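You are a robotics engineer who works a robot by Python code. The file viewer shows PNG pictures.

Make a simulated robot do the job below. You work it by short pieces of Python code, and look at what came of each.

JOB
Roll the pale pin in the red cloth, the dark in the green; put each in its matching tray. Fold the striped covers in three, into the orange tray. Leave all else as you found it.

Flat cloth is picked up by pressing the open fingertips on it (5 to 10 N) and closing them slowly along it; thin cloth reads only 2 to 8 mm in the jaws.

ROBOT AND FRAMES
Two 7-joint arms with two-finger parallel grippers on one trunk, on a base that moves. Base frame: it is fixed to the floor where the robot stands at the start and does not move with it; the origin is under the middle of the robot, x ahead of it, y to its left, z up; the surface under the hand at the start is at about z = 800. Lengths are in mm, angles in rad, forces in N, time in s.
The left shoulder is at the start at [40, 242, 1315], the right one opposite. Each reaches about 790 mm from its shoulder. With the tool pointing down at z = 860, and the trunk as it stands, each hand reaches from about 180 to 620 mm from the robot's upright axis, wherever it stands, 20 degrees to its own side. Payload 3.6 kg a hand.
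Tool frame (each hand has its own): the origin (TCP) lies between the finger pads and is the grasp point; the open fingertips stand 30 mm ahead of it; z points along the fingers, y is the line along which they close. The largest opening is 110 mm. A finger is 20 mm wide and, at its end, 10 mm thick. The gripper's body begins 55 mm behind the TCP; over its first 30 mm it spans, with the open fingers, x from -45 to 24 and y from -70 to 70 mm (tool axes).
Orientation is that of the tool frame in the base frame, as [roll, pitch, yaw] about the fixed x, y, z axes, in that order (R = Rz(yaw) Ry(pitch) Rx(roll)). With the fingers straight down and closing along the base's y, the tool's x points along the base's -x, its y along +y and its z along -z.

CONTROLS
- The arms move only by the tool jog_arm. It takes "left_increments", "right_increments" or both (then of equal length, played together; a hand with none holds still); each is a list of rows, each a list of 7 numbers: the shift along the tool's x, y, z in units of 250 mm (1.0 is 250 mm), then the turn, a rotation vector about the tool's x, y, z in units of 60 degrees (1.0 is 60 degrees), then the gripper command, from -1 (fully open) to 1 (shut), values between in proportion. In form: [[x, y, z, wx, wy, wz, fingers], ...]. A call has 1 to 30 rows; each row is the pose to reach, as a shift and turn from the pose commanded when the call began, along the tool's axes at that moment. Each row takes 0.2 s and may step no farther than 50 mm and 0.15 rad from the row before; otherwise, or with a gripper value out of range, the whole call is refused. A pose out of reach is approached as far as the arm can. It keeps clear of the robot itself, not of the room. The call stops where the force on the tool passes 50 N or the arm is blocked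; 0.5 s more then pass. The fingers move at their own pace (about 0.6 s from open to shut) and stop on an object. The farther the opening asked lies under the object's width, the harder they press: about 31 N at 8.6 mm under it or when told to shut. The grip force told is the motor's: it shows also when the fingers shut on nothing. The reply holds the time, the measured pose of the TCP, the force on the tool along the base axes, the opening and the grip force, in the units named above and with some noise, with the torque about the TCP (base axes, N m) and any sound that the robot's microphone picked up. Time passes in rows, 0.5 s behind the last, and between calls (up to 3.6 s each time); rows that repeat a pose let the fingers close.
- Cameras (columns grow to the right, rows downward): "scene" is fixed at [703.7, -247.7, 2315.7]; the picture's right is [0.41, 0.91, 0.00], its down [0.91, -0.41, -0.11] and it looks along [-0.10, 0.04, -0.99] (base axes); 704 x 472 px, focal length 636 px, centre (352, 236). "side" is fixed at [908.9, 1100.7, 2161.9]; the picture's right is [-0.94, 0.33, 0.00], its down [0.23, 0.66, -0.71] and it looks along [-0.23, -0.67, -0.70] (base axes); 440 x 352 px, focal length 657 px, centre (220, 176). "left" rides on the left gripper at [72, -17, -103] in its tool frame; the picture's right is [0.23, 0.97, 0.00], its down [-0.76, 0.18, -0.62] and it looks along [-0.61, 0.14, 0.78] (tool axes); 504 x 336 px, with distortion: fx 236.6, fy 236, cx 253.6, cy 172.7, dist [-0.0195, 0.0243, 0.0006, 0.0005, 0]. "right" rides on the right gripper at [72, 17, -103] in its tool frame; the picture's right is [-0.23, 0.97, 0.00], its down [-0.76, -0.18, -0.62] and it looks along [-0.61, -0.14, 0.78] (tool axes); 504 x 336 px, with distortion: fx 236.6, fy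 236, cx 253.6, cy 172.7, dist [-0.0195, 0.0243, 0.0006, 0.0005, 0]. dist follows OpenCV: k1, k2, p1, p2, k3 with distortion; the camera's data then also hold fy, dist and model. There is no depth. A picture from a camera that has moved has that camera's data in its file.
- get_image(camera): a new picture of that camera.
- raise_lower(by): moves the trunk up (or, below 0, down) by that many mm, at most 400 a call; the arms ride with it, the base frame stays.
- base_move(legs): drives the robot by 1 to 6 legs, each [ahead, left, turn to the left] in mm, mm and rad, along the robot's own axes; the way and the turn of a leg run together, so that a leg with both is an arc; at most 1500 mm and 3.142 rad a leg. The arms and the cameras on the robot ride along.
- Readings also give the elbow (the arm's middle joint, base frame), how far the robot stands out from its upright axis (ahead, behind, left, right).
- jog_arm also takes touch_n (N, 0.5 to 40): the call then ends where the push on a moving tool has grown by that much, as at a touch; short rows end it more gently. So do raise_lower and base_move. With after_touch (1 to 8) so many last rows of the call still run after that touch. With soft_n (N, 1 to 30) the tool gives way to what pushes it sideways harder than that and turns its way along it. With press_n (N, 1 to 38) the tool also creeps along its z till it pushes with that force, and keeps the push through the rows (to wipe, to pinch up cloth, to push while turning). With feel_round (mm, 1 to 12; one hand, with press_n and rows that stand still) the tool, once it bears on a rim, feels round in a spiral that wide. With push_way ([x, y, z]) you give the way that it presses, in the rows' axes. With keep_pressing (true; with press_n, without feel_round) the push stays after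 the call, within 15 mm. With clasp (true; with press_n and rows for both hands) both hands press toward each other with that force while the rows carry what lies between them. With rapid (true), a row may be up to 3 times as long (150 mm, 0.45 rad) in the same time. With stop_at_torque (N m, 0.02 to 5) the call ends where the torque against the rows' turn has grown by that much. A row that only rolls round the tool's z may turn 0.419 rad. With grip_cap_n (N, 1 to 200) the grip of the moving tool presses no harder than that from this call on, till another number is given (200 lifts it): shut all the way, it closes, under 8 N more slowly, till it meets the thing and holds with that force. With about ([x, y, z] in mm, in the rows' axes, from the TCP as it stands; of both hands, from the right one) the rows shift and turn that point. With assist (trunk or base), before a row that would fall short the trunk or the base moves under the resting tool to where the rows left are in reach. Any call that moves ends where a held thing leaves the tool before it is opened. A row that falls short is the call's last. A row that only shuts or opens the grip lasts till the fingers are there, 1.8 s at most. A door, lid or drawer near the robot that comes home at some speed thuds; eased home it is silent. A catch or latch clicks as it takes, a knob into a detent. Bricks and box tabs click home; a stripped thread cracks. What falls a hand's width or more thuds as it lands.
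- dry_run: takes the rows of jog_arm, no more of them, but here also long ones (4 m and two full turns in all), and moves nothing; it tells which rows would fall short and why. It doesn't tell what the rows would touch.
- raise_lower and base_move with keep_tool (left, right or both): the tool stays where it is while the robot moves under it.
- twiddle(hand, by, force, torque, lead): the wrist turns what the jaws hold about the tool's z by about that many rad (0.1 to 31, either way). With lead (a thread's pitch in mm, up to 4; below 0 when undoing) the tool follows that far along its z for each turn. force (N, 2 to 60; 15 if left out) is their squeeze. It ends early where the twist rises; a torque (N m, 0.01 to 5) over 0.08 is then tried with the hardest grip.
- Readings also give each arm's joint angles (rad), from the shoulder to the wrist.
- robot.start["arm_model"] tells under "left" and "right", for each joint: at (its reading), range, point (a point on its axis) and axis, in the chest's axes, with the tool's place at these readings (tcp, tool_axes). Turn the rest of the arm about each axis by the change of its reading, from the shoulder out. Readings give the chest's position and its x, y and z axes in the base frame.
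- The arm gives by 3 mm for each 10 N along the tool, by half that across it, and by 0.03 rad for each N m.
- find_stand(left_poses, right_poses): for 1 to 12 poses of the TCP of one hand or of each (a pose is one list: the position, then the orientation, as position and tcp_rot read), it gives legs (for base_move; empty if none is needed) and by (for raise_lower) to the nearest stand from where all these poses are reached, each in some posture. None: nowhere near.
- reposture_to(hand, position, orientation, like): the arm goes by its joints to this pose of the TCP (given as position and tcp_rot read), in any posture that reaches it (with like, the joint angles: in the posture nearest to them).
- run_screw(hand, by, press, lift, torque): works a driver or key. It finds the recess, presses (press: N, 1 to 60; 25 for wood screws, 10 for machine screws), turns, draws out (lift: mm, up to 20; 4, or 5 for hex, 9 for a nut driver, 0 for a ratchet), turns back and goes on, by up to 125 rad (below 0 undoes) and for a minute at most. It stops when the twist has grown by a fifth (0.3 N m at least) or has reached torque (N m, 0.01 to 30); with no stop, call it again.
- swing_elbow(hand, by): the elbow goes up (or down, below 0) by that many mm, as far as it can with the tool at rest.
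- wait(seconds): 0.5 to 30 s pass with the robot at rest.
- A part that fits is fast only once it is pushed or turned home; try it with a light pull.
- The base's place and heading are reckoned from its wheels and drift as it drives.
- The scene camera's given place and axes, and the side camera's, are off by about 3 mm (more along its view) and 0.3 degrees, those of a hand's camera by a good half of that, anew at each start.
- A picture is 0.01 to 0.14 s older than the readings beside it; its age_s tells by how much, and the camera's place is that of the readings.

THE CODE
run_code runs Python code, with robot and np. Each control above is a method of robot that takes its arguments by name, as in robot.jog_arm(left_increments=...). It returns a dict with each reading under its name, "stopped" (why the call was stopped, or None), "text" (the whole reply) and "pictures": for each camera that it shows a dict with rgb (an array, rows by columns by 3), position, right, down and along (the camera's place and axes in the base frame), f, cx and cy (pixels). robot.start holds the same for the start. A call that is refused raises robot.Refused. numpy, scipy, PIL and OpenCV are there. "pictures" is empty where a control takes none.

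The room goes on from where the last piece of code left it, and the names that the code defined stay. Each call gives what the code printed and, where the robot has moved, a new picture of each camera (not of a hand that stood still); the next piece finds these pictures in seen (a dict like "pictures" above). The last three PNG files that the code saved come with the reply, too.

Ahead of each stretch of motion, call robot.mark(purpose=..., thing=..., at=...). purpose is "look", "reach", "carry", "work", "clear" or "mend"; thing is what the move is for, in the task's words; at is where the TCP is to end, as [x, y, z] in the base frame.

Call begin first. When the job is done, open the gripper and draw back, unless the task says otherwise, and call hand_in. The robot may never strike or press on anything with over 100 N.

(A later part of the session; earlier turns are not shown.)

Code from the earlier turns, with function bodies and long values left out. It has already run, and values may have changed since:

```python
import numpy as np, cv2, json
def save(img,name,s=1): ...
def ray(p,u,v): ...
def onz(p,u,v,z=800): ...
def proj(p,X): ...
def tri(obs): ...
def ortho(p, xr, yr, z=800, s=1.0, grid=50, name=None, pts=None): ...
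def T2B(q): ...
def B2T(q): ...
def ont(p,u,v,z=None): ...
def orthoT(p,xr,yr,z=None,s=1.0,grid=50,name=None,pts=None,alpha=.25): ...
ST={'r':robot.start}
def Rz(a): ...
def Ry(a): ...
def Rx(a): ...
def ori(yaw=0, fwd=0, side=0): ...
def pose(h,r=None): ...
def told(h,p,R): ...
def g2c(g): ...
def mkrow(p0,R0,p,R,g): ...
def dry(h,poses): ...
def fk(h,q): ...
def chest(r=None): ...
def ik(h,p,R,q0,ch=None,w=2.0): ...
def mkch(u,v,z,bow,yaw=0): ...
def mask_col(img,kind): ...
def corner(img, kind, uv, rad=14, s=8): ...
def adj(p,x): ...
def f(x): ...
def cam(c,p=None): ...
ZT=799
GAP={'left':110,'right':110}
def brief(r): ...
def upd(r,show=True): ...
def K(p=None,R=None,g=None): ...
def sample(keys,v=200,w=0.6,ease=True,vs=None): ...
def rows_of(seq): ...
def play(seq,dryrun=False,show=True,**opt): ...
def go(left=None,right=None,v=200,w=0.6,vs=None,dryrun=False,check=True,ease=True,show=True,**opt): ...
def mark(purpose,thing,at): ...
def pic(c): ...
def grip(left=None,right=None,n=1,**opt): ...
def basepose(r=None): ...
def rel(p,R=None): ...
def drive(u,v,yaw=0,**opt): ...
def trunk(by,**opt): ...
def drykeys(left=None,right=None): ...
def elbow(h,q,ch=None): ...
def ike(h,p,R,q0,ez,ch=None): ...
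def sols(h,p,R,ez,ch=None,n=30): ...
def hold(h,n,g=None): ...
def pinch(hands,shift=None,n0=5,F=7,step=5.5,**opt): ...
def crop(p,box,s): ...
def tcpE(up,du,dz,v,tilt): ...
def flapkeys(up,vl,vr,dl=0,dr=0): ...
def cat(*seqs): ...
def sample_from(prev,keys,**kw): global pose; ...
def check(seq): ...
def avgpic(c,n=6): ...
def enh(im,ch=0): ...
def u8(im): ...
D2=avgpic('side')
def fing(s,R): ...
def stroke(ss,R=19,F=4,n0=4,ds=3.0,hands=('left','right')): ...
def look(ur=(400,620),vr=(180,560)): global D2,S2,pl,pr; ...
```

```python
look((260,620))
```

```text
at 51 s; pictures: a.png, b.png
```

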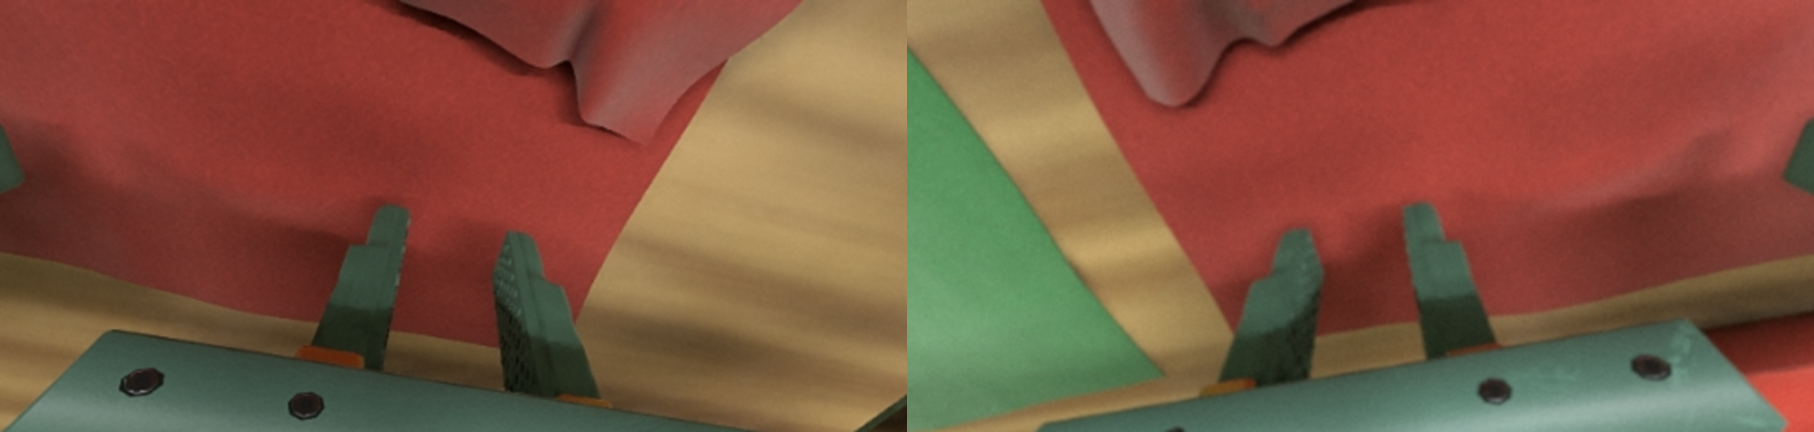

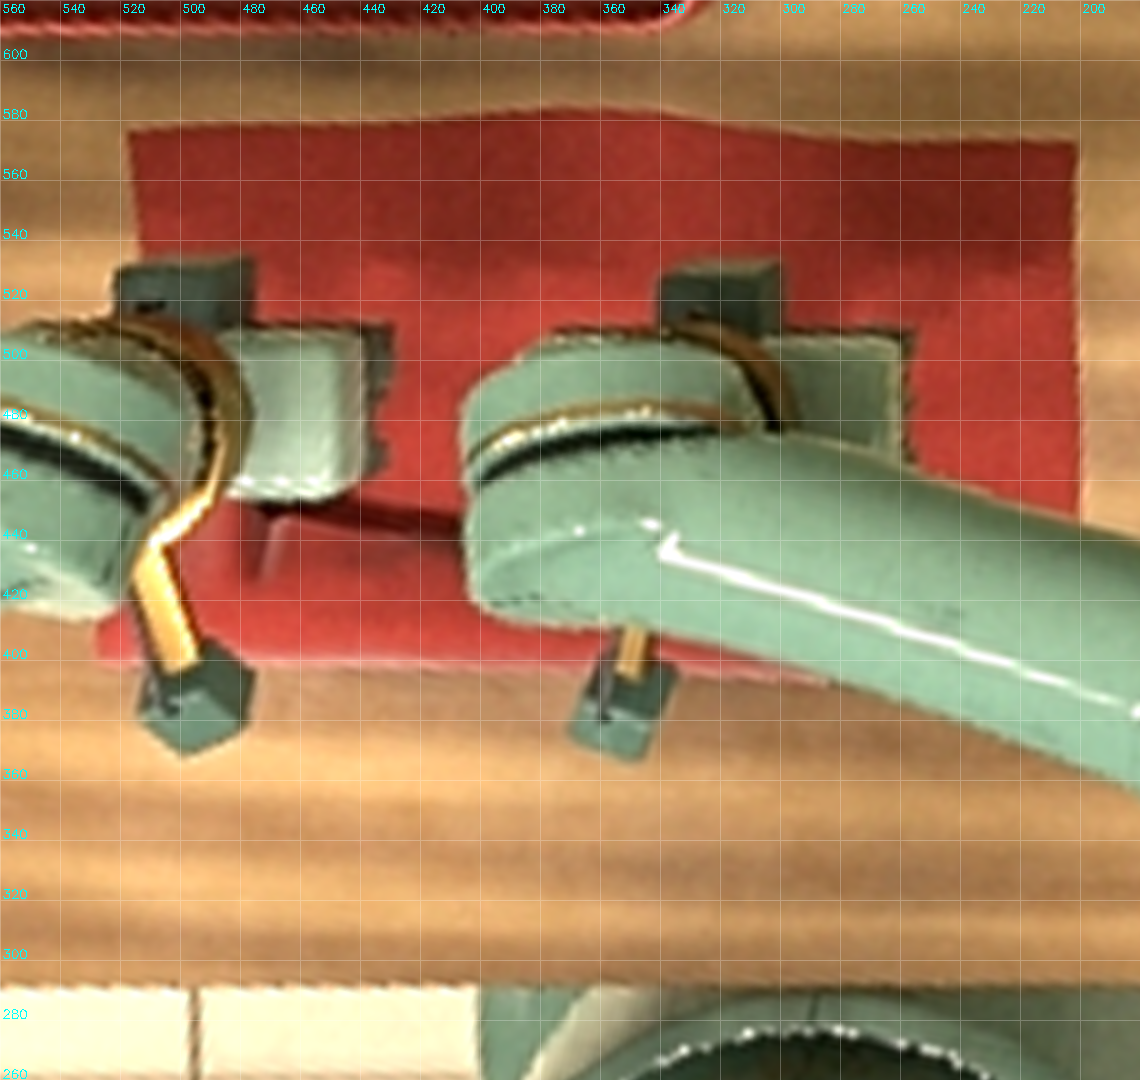

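```python
mark('mend','red cloth',(399,450,860))
r=go(left=[K((490,450,876)),K((440,450,882)),K((399,450,872))],right=[K((488,286,876)),K((436,286,882)),K((394,286,872))],v=130)
look((360,620))
save(u8(crop(D2,(190,235,310,352),8)*1.3),'c.png')
```

```text
t=53.0 stop=None
 left p=[398.7 450.5 871.1] z=[-0.  0. -1.] yaw=0.2 F=[0.3 0.1 0.6] gap=32.2 grip=0.1 q=[ 1.31  0.53 -1.61  2.11  1.74 -1.87  2.19]
 right p=[393.5 286.1 871.7] z=[ 0. -0. -1.] yaw=-0.0 F=[ 0.2 -0.1 -0.1] gap=31.8 grip=0.1 q=[ 1.44  0.48 -1.76  2.11  1.73 -1.72  2.2 ]
 left joints allow a turn about the tool's z of: [5.236, -0.873] | right joints allow a turn about the tool's z of: [0.698, -5.236]
at 53 s; pictures: scene, right, left, side, a.png, b.png, c.png
```

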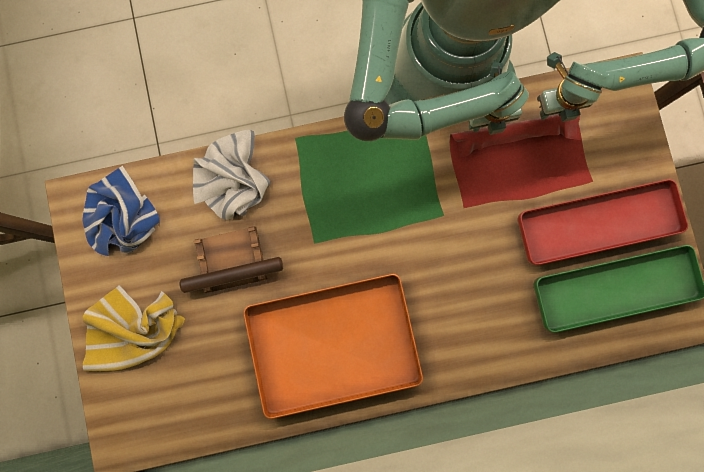

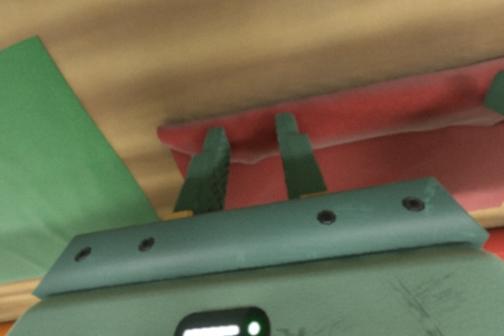

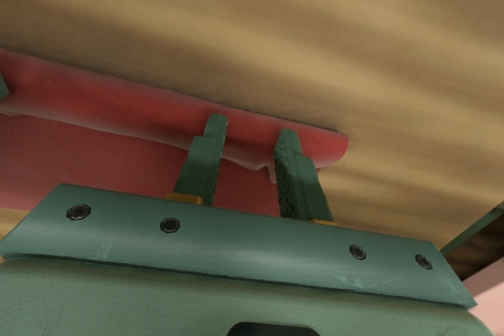

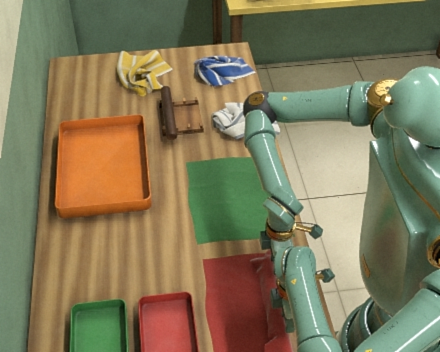

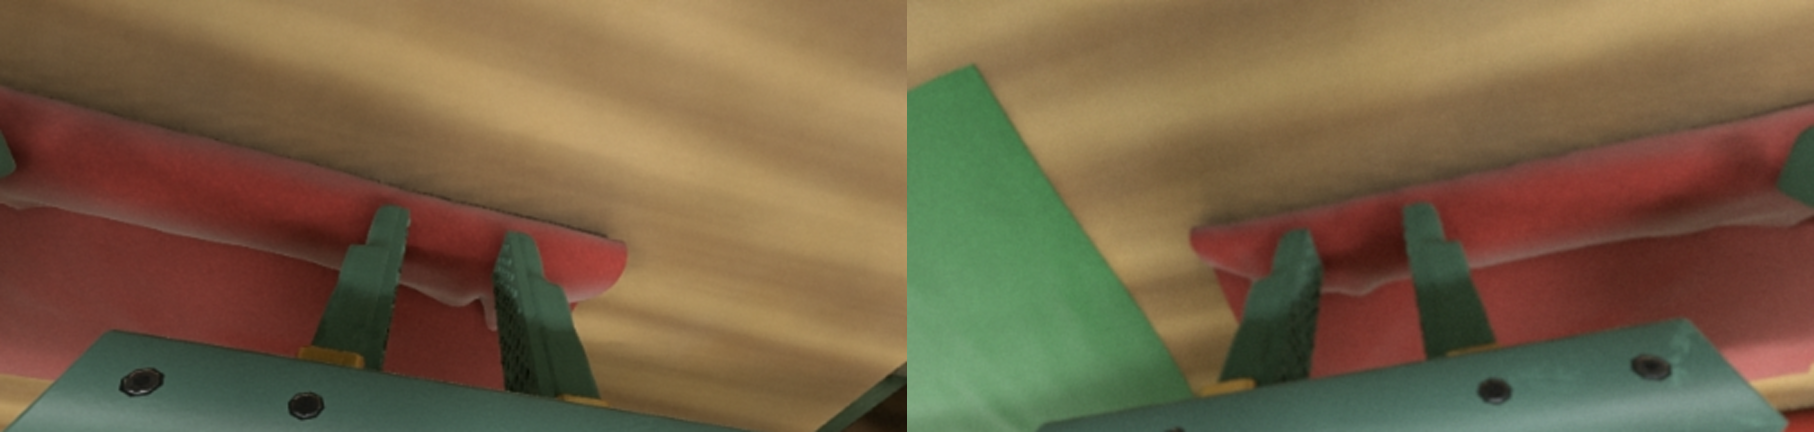

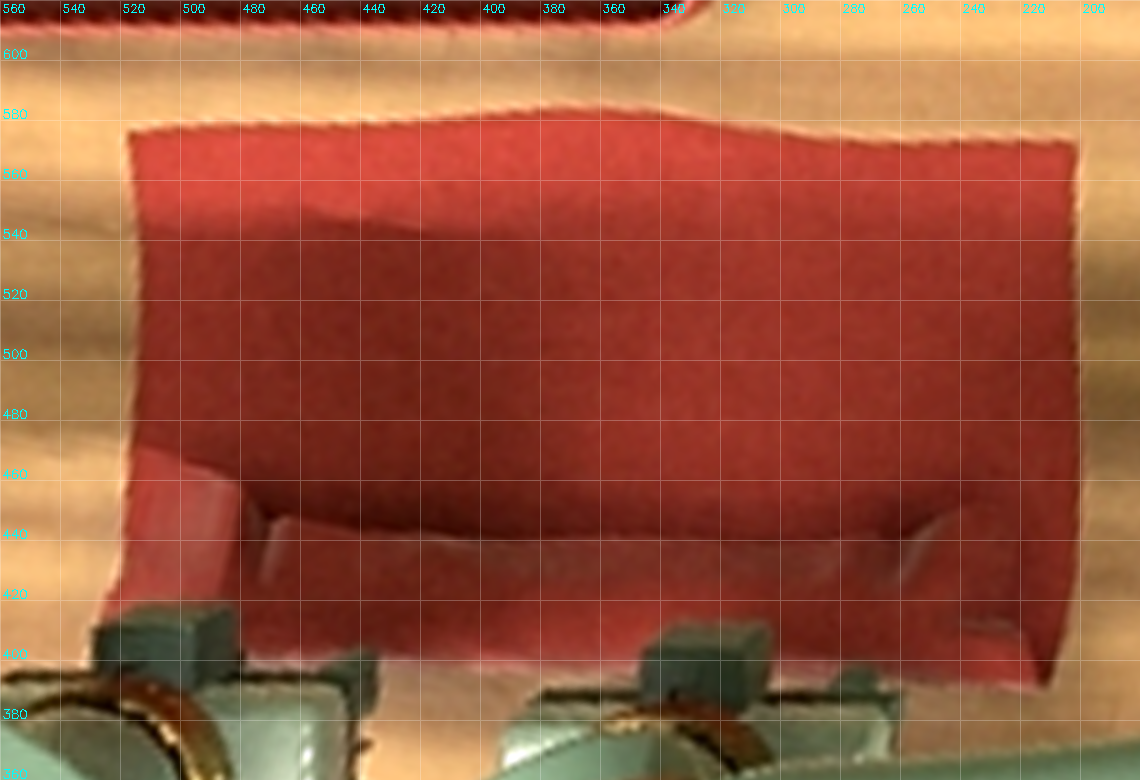

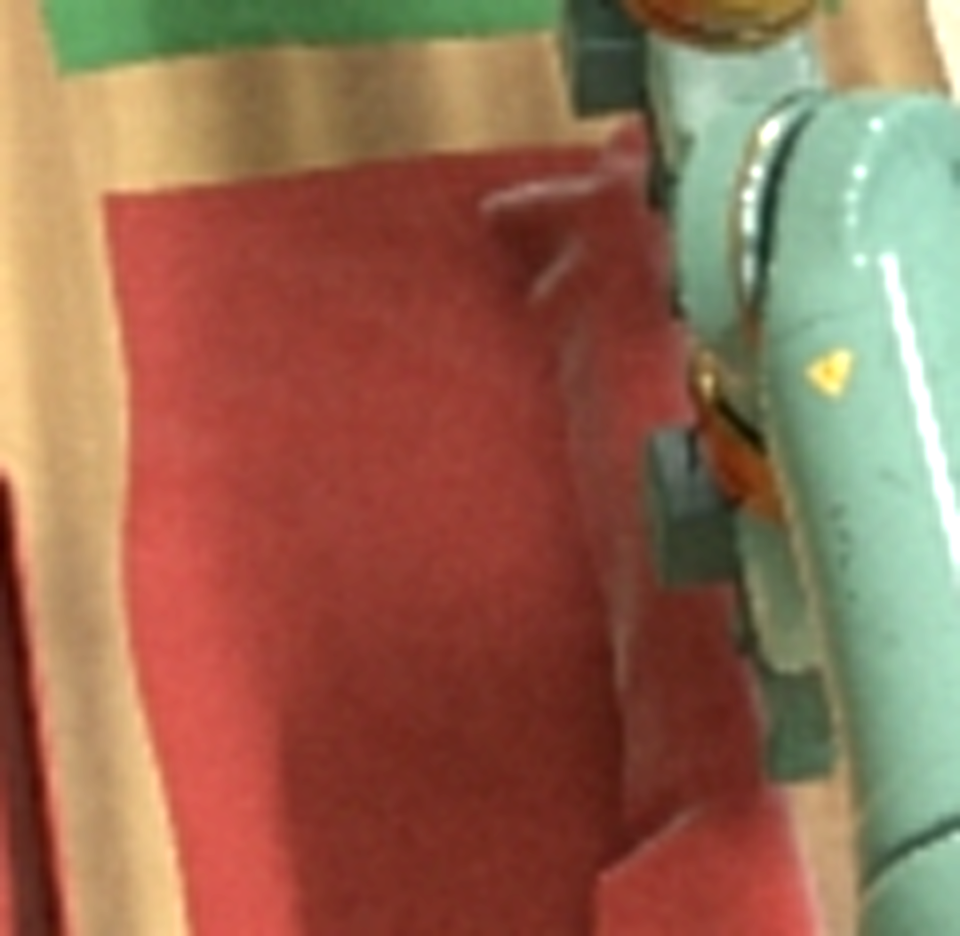

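```python
mark('work','red cloth',(450,450,861))
def touchdown(z0,z1,hands=('left','right'),F=2.5):
    k={h:[K((*pose(h)[0][:2],z1))] for h in hands}
    return go(**k,v=14,touch_n=F,ease=False)
r=touchdown(866,854)
r=stroke([-17,7],R=17.5,n0=2)
look((360,620))
save(u8(crop(D2,(190,235,310,352),8)*1.3),'c.png')
```

```text
t=54.8 stop=stopped in row 7 (right hand): the force on the tool changed by as much as was asked; the commanded pose now lies on the row's line, as far along as the tool got
 left p=[398.8 450.3 860. ] z=[-0.  0. -1.] yaw=0.1 F=[-0.2  0.4  1.4] gap=32.2 grip=0.1 q=[ 1.27  0.53 -1.6   2.09  1.71 -1.87  2.17]
 right p=[393.8 286.7 860.3] z=[ 0. -0. -1.] yaw=0.1 F=[-0.   0.1  0.5] gap=31.8 grip=0.2 q=[ 1.42  0.48 -1.77  2.09  1.7  -1.71  2.19]
 left joints allow a turn about the tool's z of: [5.236, -0.873] | right joints allow a turn about the tool's z of: [0.698, -5.236] | stopped in row 7 (right hand): the force on the tool changed by as much as was asked; the commanded pose now lies on the row's line, as far along as the tool got
t=57.2 stop=None
 left p=[446.9 450.3 861.1] z=[-0.  0. -1.] yaw=0.1 F=[-0.6 -0.   4.8] gap=32.2 grip=0.0 q=[ 1.29  0.5  -1.56  1.92  1.75 -1.84  2.01]
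 right p=[441.5 286.3 860.7] z=[-0. -0. -1.] yaw=-0.0 F=[-0.1 -0.   4.1] gap=31.8 grip=0.0 q=[ 1.43  0.46 -1.73  1.92  1.74 -1.69  2.02]
 left joints allow a turn about the tool's z of: [5.061, -1.047] | right joints allow a turn about the tool's z of: [1.047, -5.061]
at 57 s; pictures: scene, right, left, side, a.png, b.png, c.png
```

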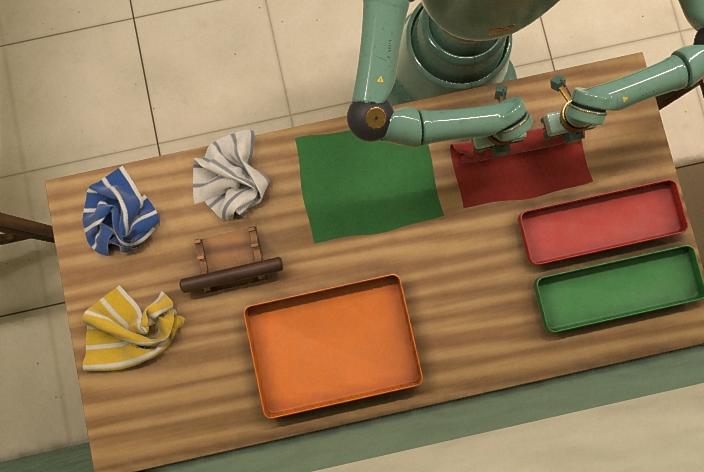

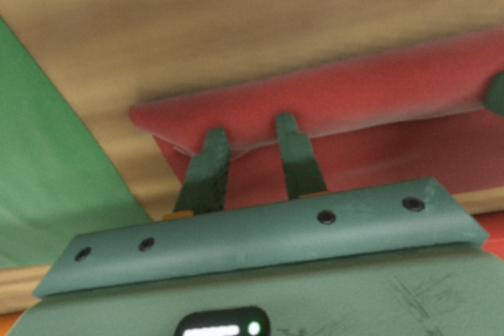

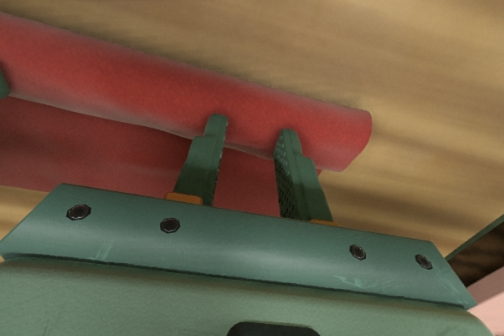

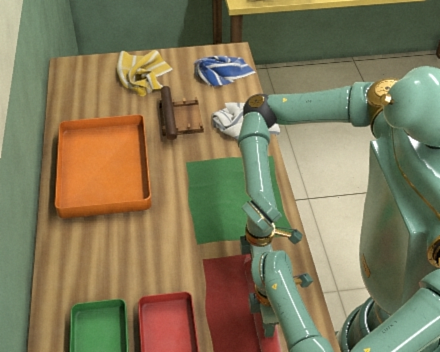

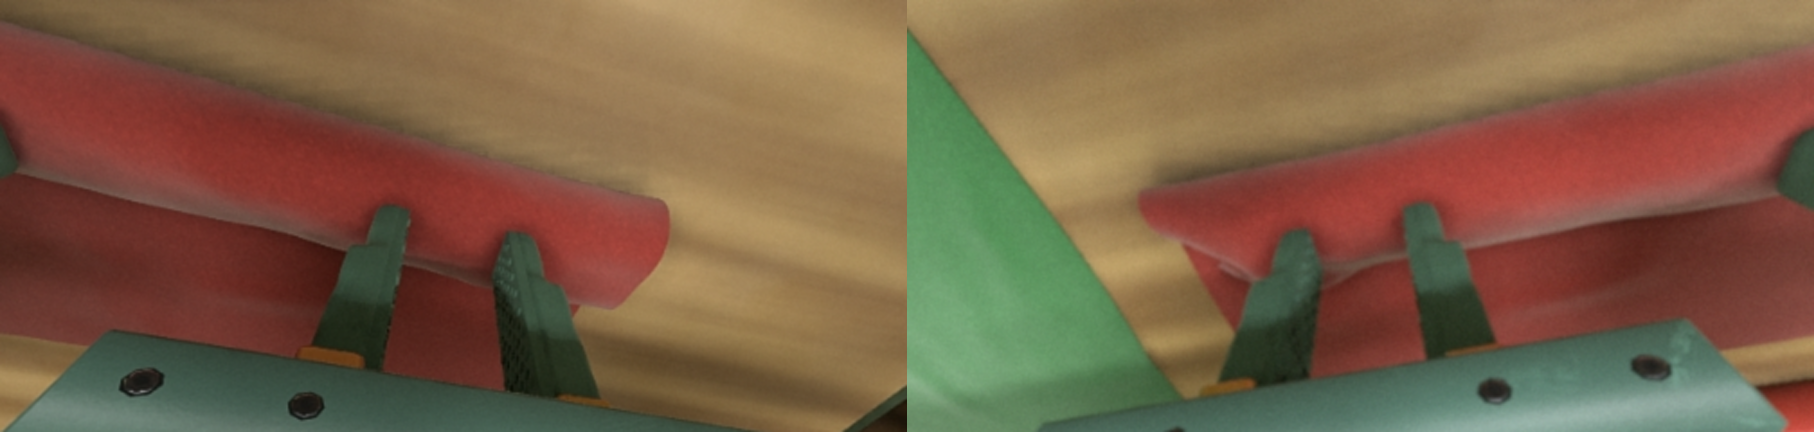

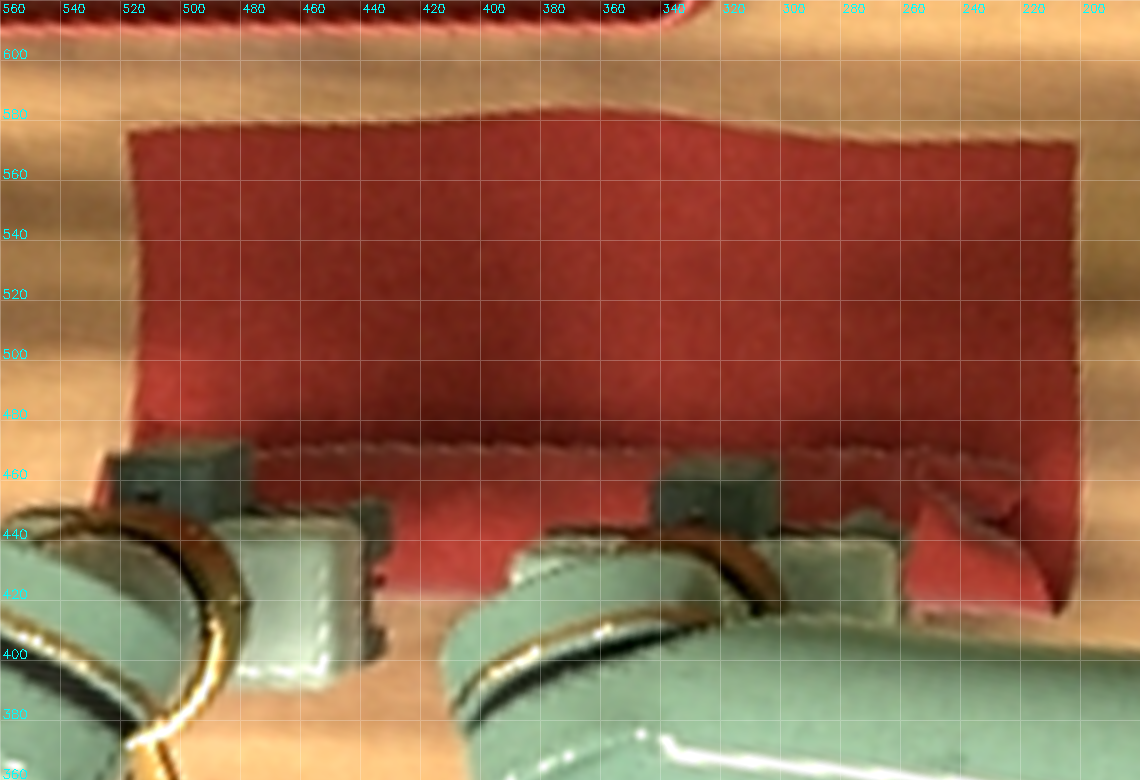

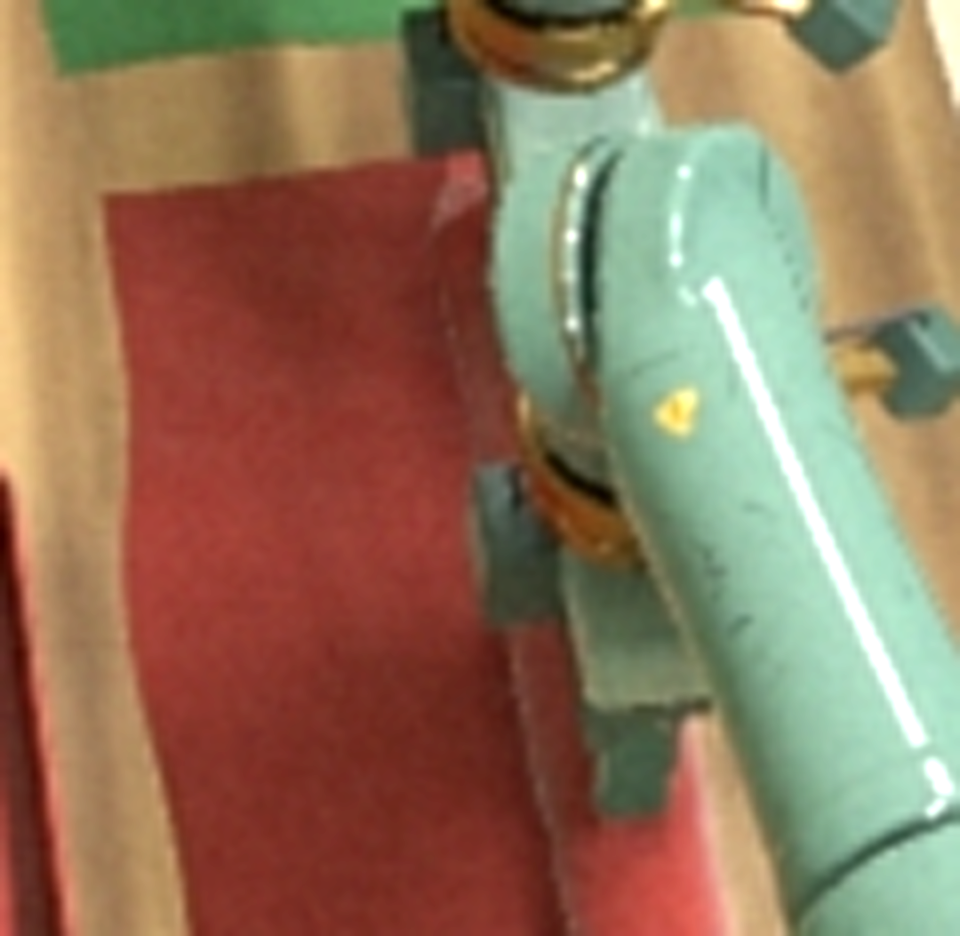

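```python
def cmdpose(h):
    p,R=pose(h);F=B2T(ST['r'][h+'_ft_force'])
    if np.linalg.norm(F)>2:
        Ft=R.T@F;p=p-R@(Ft*[.15,.15,.3])
    return p,R
def rows_of(seq):
    kw={}
    for h,L in seq.items():
        p0,R0=cmdpose(h);kw[h+'_increments']=[mkrow(p0,R0,*l) for l in L]
    return kw
def rollpos(h,kind,R=18,p=None):
    """axis u of the roll at the hand's v, from the roll's near outline in the hand camera"""
    p=p or pic(h);t,_=pose(h);sg=-1 if h=='left' else 1
    m=mask_col(p['rgb'],kind);c=B2T(p['position']);out=[]
    us=np.arange(t[0]-70,t[0]+40,.5);vs=t[1]+sg*np.array([38,46,54,62,70])
    for v in vs:
        uv=proj(p,T2B(np.c_[us,np.full_like(us,v),np.full_like(us,ZT+R)])).astype(np.float32)
        ok=(uv[:,1]>3);a=cv2.remap(m,uv[:,0][None]-.5,uv[:,1][None]-.5,cv2.INTER_LINEAR)[0][ok];uu=us[ok]
        lo=np.median(a[:12]);hi=np.percentile(a,85);i=np.argmax(a>lo+.4*(hi-lo))
        out.append(uu[i]+R/np.cos(np.arctan2(uu[i]-c[0],c[2]-ZT-R)))
    return np.round(out,1)
print(rollpos('left','red'),rollpos('right','red'))
def walk(uc,order,s0=-14,s1=8,ztop=861.3,F=4.5,R=18,lift=7,n=6,first=None):
    """uc: {hand: axis u}; the hands in order roll by turns; the other lifts and lands at s0"""
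    cur={h:cmdpose(h)[0].copy() for h in uc};Ro={h:pose(h)[1] for h in uc};seq={h:[] for h in uc};uc=dict(uc)
    zc=ztop-.3*F
    def at(h,s): return np.array([uc[h]+fing(s,R)[0]-s,cur[h][1],zc+fing(s,R)[2]])
    def step(h,tgt,n):
        a=cur[h].copy();up=[.6,1,1,1,.5,0] if n==6 else [1,1,.5,0]
        fr=[0,.25,.6,.9,1,1] if n==6 else [.1,.7,1,1]
        for f,w in zip(fr,up): seq[h].append((a+(tgt-a)*f+[0,0,lift*w],Ro[h],GAP[h]))
        cur[h]=tgt
    if first:
        o=[h for h in uc if h!=first][0];step(first,at(first,s0),4);seq[o]+=[(cur[o],Ro[o],GAP[o])]*4
    for h in order:
        o=[k for k in uc if k!=h][0];u0=dict(uc)
        for f in[.12,.34,.58,.8,.95,1]:
            uc[h]=u0[h]+f*(s1-s0);seq[h].append((at(h,s0+f*(s1-s0)),Ro[h],GAP[h]))
        cur[h]=seq[h][-1][0];uc[o]=u0[o]+s1-s0;step(o,at(o,s0),6)
    return seq,uc
seq,uc=walk({'left':440,'right':434.5},['right','left'],first='right')
check(seq);r=play(seq);print(uc,rollpos('left','red'),rollpos('right','red'))
look((360,620))
```

```text
[438.7 438.2 438.2 437.7 437.1] [432.3 432.3 432.3 432.8 432.8]
t=60.8 stop=None
 left p=[491.6 450.  860.9] z=[-0.01  0.   -1.  ] yaw=0.1 F=[-0.3  0.5  2.6] gap=32.2 grip=0.1 q=[ 1.3   0.46 -1.52  1.74  1.77 -1.83  1.87]
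 right p=[464.3 286.3 860.4] z=[ 0. -0. -1.] yaw=0.1 F=[ 0.4 -0.1  2.2] gap=31.8 grip=0.0 q=[ 1.43  0.45 -1.71  1.84  1.76 -1.67  1.94]
 left joints allow a turn about the tool's z of: [4.887, -1.222] | right joints allow a turn about the tool's z of: [1.047, -5.061]
{'left': 484, 'right': 478.5} [481.3 480.8 480.3 479.3 478.2] [472.4 472.4 472.4 472.9 472.9]
at 61 s; pictures: scene, right, left, side, a.png, b.png
```

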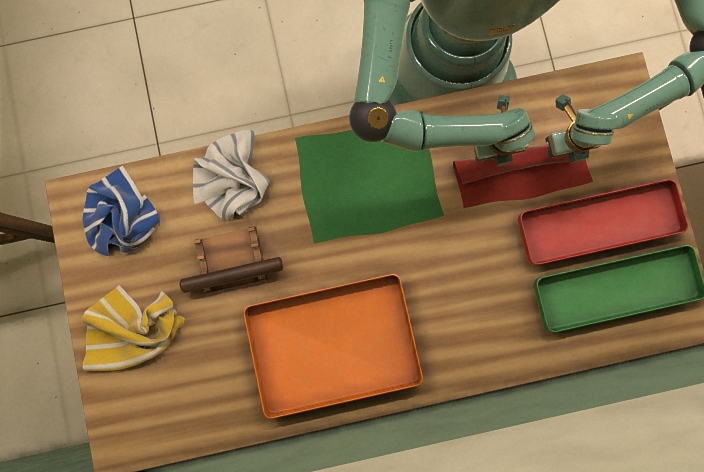

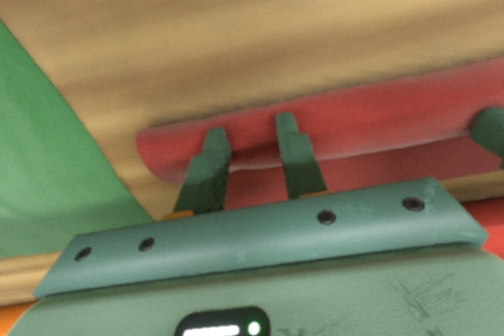

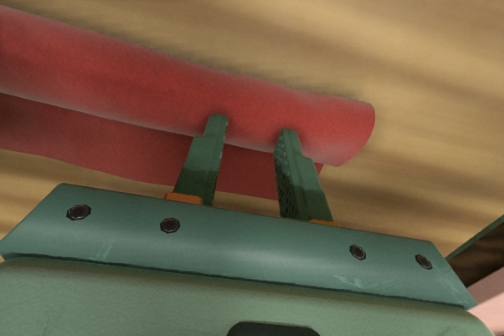

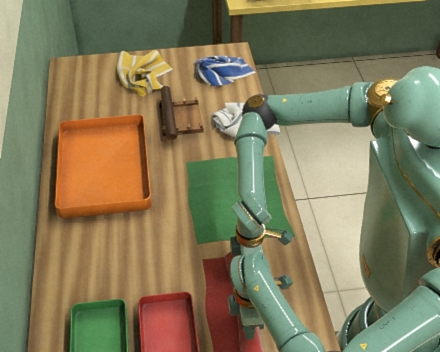

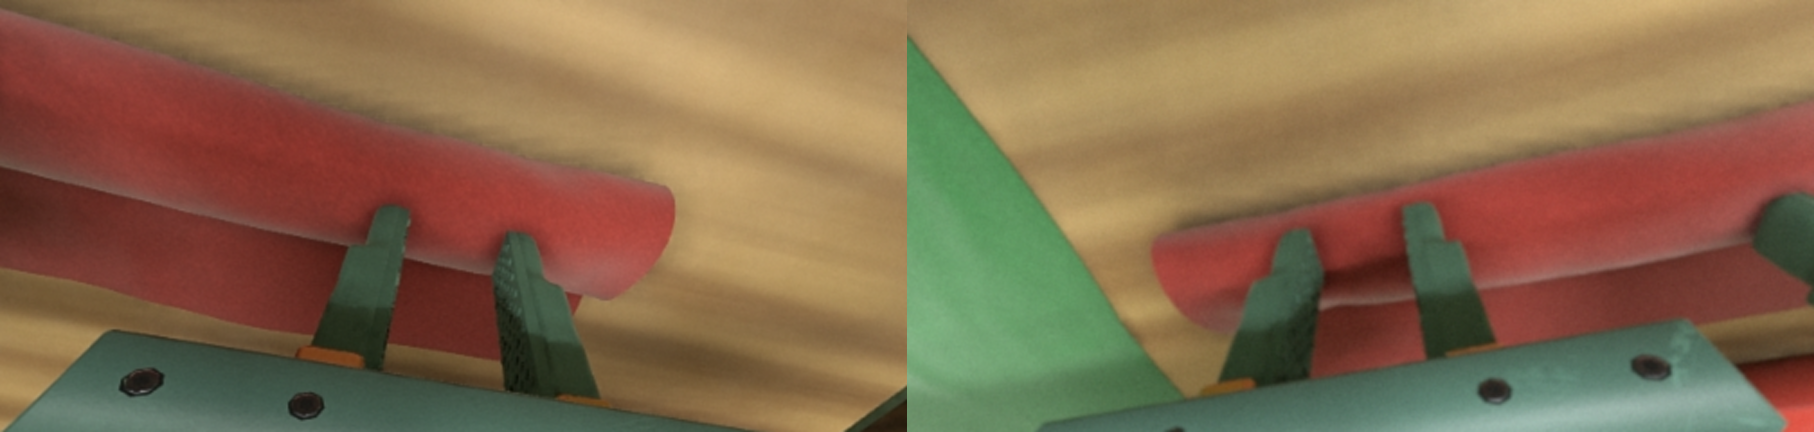

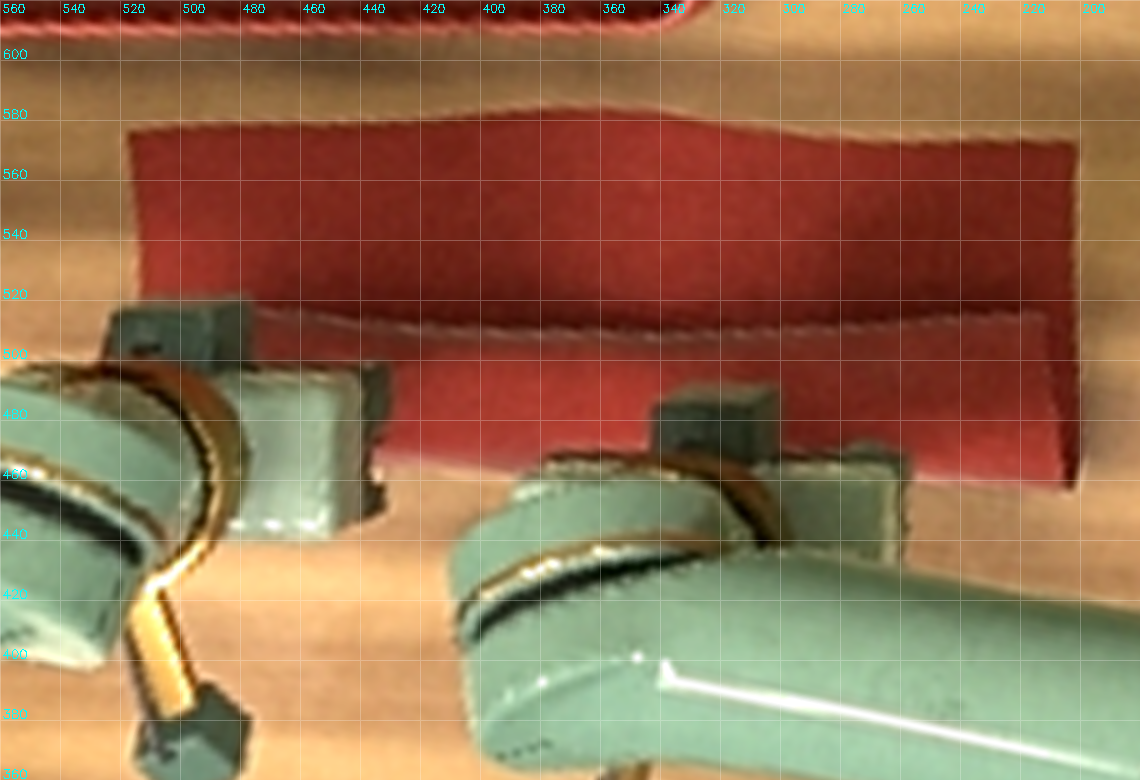

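```python
mark('work','red cloth',(535,450,861))
seq,uc=walk({'left':483,'right':476.5},['right','left'],s0=-13,s1=8,ztop=861.2,F=5)
check(seq);r=play(seq);print(uc,rollpos('left','red'),rollpos('right','red'))
look((360,620))
save(u8(crop(D2,(190,235,310,352),8)*1.3),'c.png')
```

```text
t=63.7 stop=None
 left p=[533.6 449.9 861.1] z=[-0.01  0.   -1.  ] yaw=0.1 F=[-0.4 -0.4  3.4] gap=32.2 grip=0.1 q=[ 1.32  0.4  -1.48  1.56  1.78 -1.82  1.73]
 right p=[506.2 285.9 860.8] z=[-0. -0. -1.] yaw=-0.0 F=[0.3 0.2 2.6] gap=31.8 grip=0.1 q=[ 1.44  0.41 -1.68  1.67  1.8  -1.67  1.8 ]
 left joints allow a turn about the tool's z of: [4.712, -1.222] | right joints allow a turn about the tool's z of: [1.222, -4.887]
{'left': 525, 'right': 518.5} [519.2 518.7 518.2 518.2 517.6] [512.6 512.6 512.6 512.6 512.6]
at 64 s; pictures: scene, right, left, side, a.png, b.png, c.png
```

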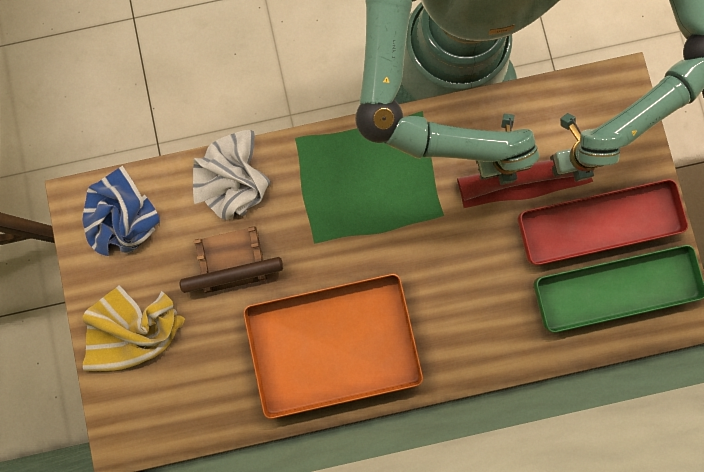

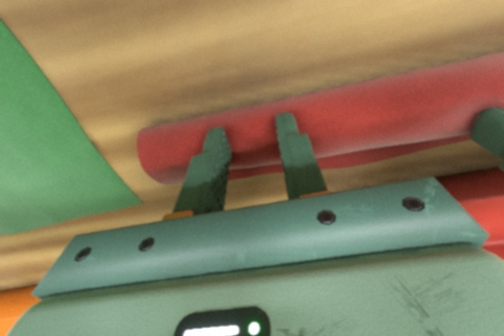

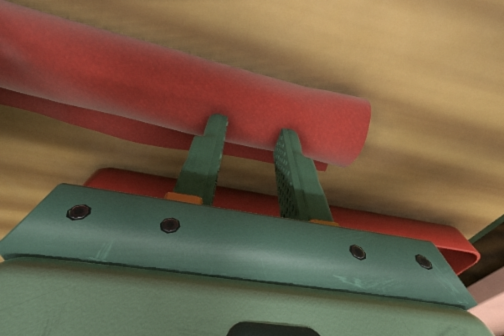

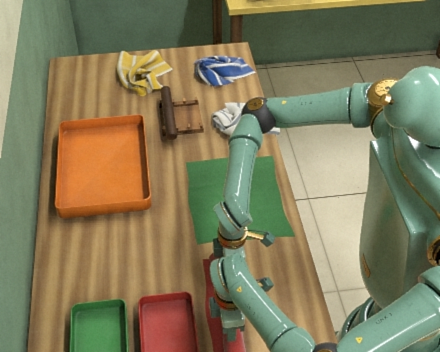

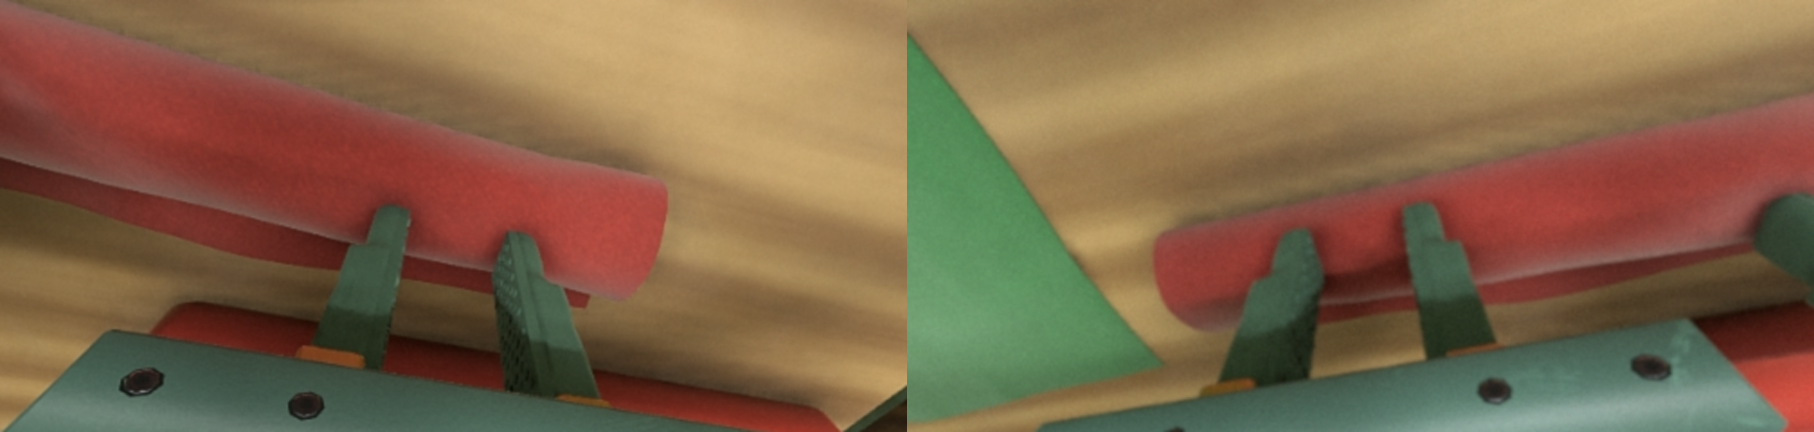

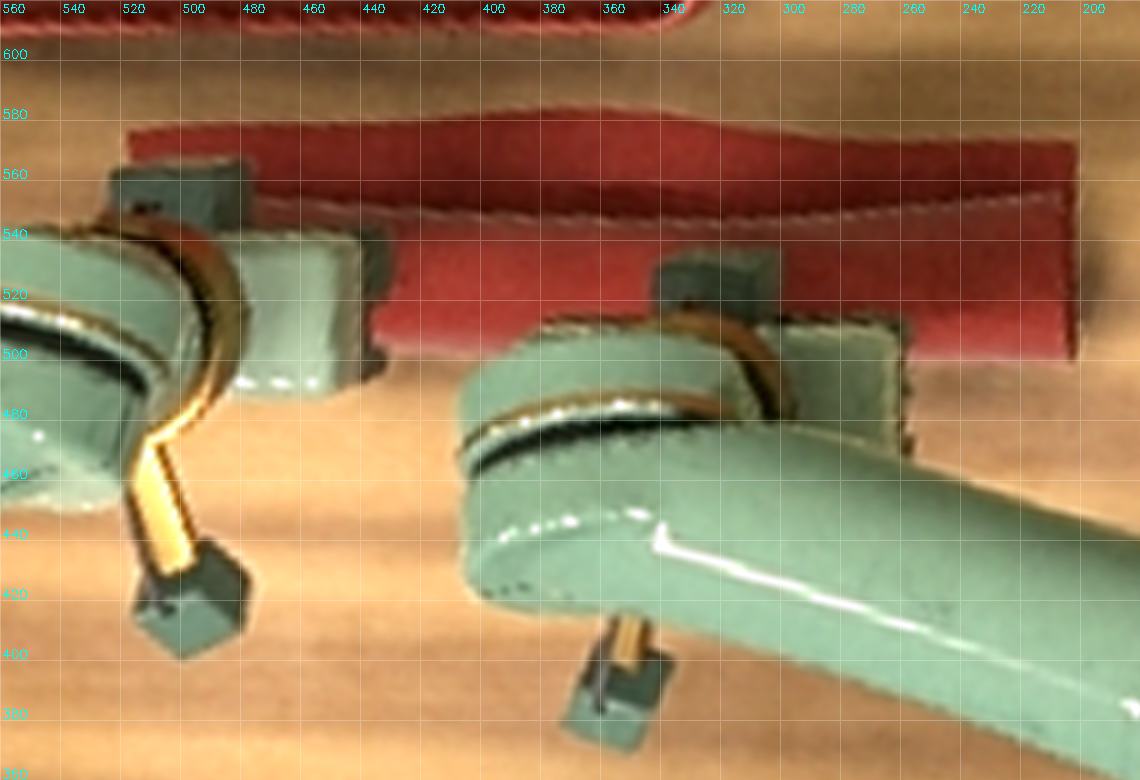

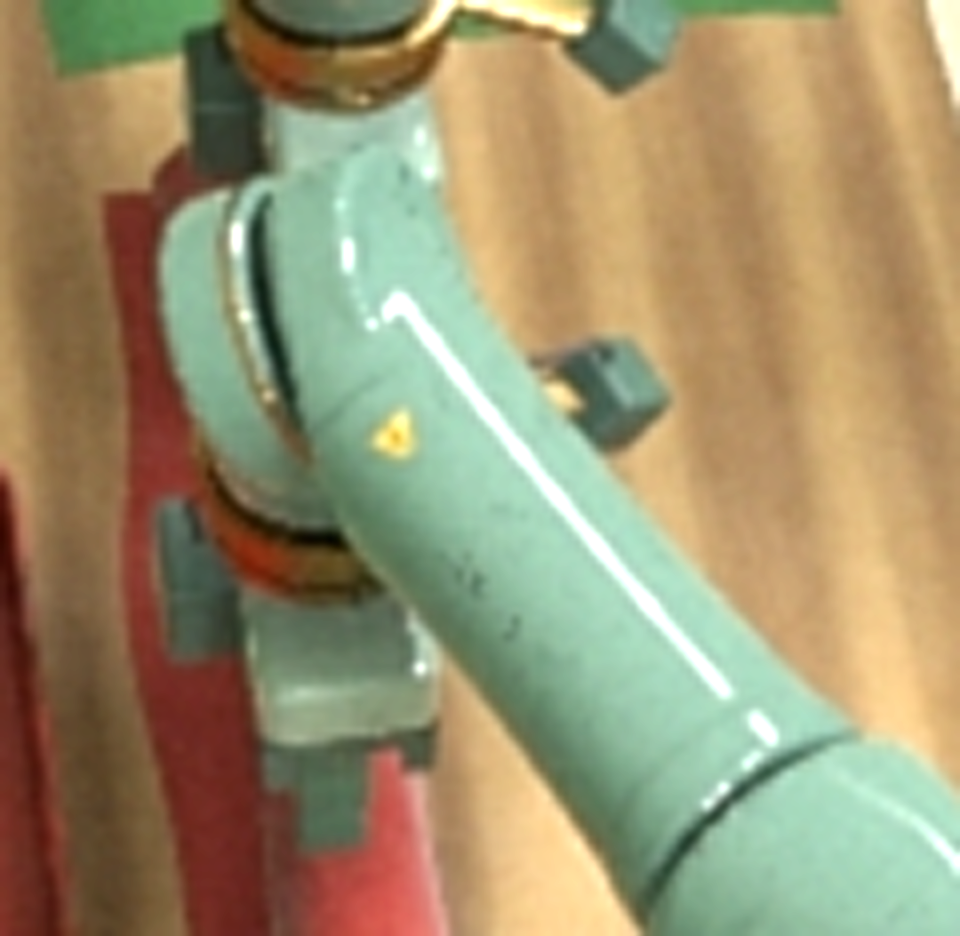

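```python
mark('work','red cloth',(568,450,861))
seq,uc=walk({'left':522,'right':516.5},['right','left'],s0=-12,s1=8,ztop=861.5,F=5)
L=seq['right']
for i,(f,g) in enumerate(zip([0,.25,.6,.9,1,1],[32,26,20,14,14,14])):
    p,R,_=L[6+i];L[6+i]=(p+f*np.array([8,-22,0]),R,g)
check(seq);r=play(seq);print(uc,rollpos('left','red'),rollpos('right','red'))
look((420,680))
drykeys(left=[K((565,450,885)),K((565,420,895),ori(-45)),K((565,385,890),ori(-90),56),K((565,385,838))])
```

```text
t=66.5 stop=None
 left p=[569.2 449.8 860.9] z=[-0.01  0.01 -1.  ] yaw=-0.0 F=[-0.3  0.3  2.1] gap=32.2 grip=0.0 q=[ 1.33  0.34 -1.46  1.38  1.79 -1.81  1.6 ]
 right p=[552.  264.3 860.7] z=[ 0.   -0.01 -1.  ] yaw=0.1 F=[0.4 0.2 1.3] gap=14.1 grip=0.2 q=[ 1.43  0.41 -1.63  1.5   1.82 -1.66  1.62]
 left joints allow a turn about the tool's z of: [4.538, -1.396] | right joints allow a turn about the tool's z of: [1.396, -4.712]
{'left': 562, 'right': 556.5} [554.8 554.3 554.3 553.8 553.8] [549.1 549.1 549.1 549.1 549.1]
every row is in reach
at 67 s; pictures: scene, right, left, side, a.png, b.png
```

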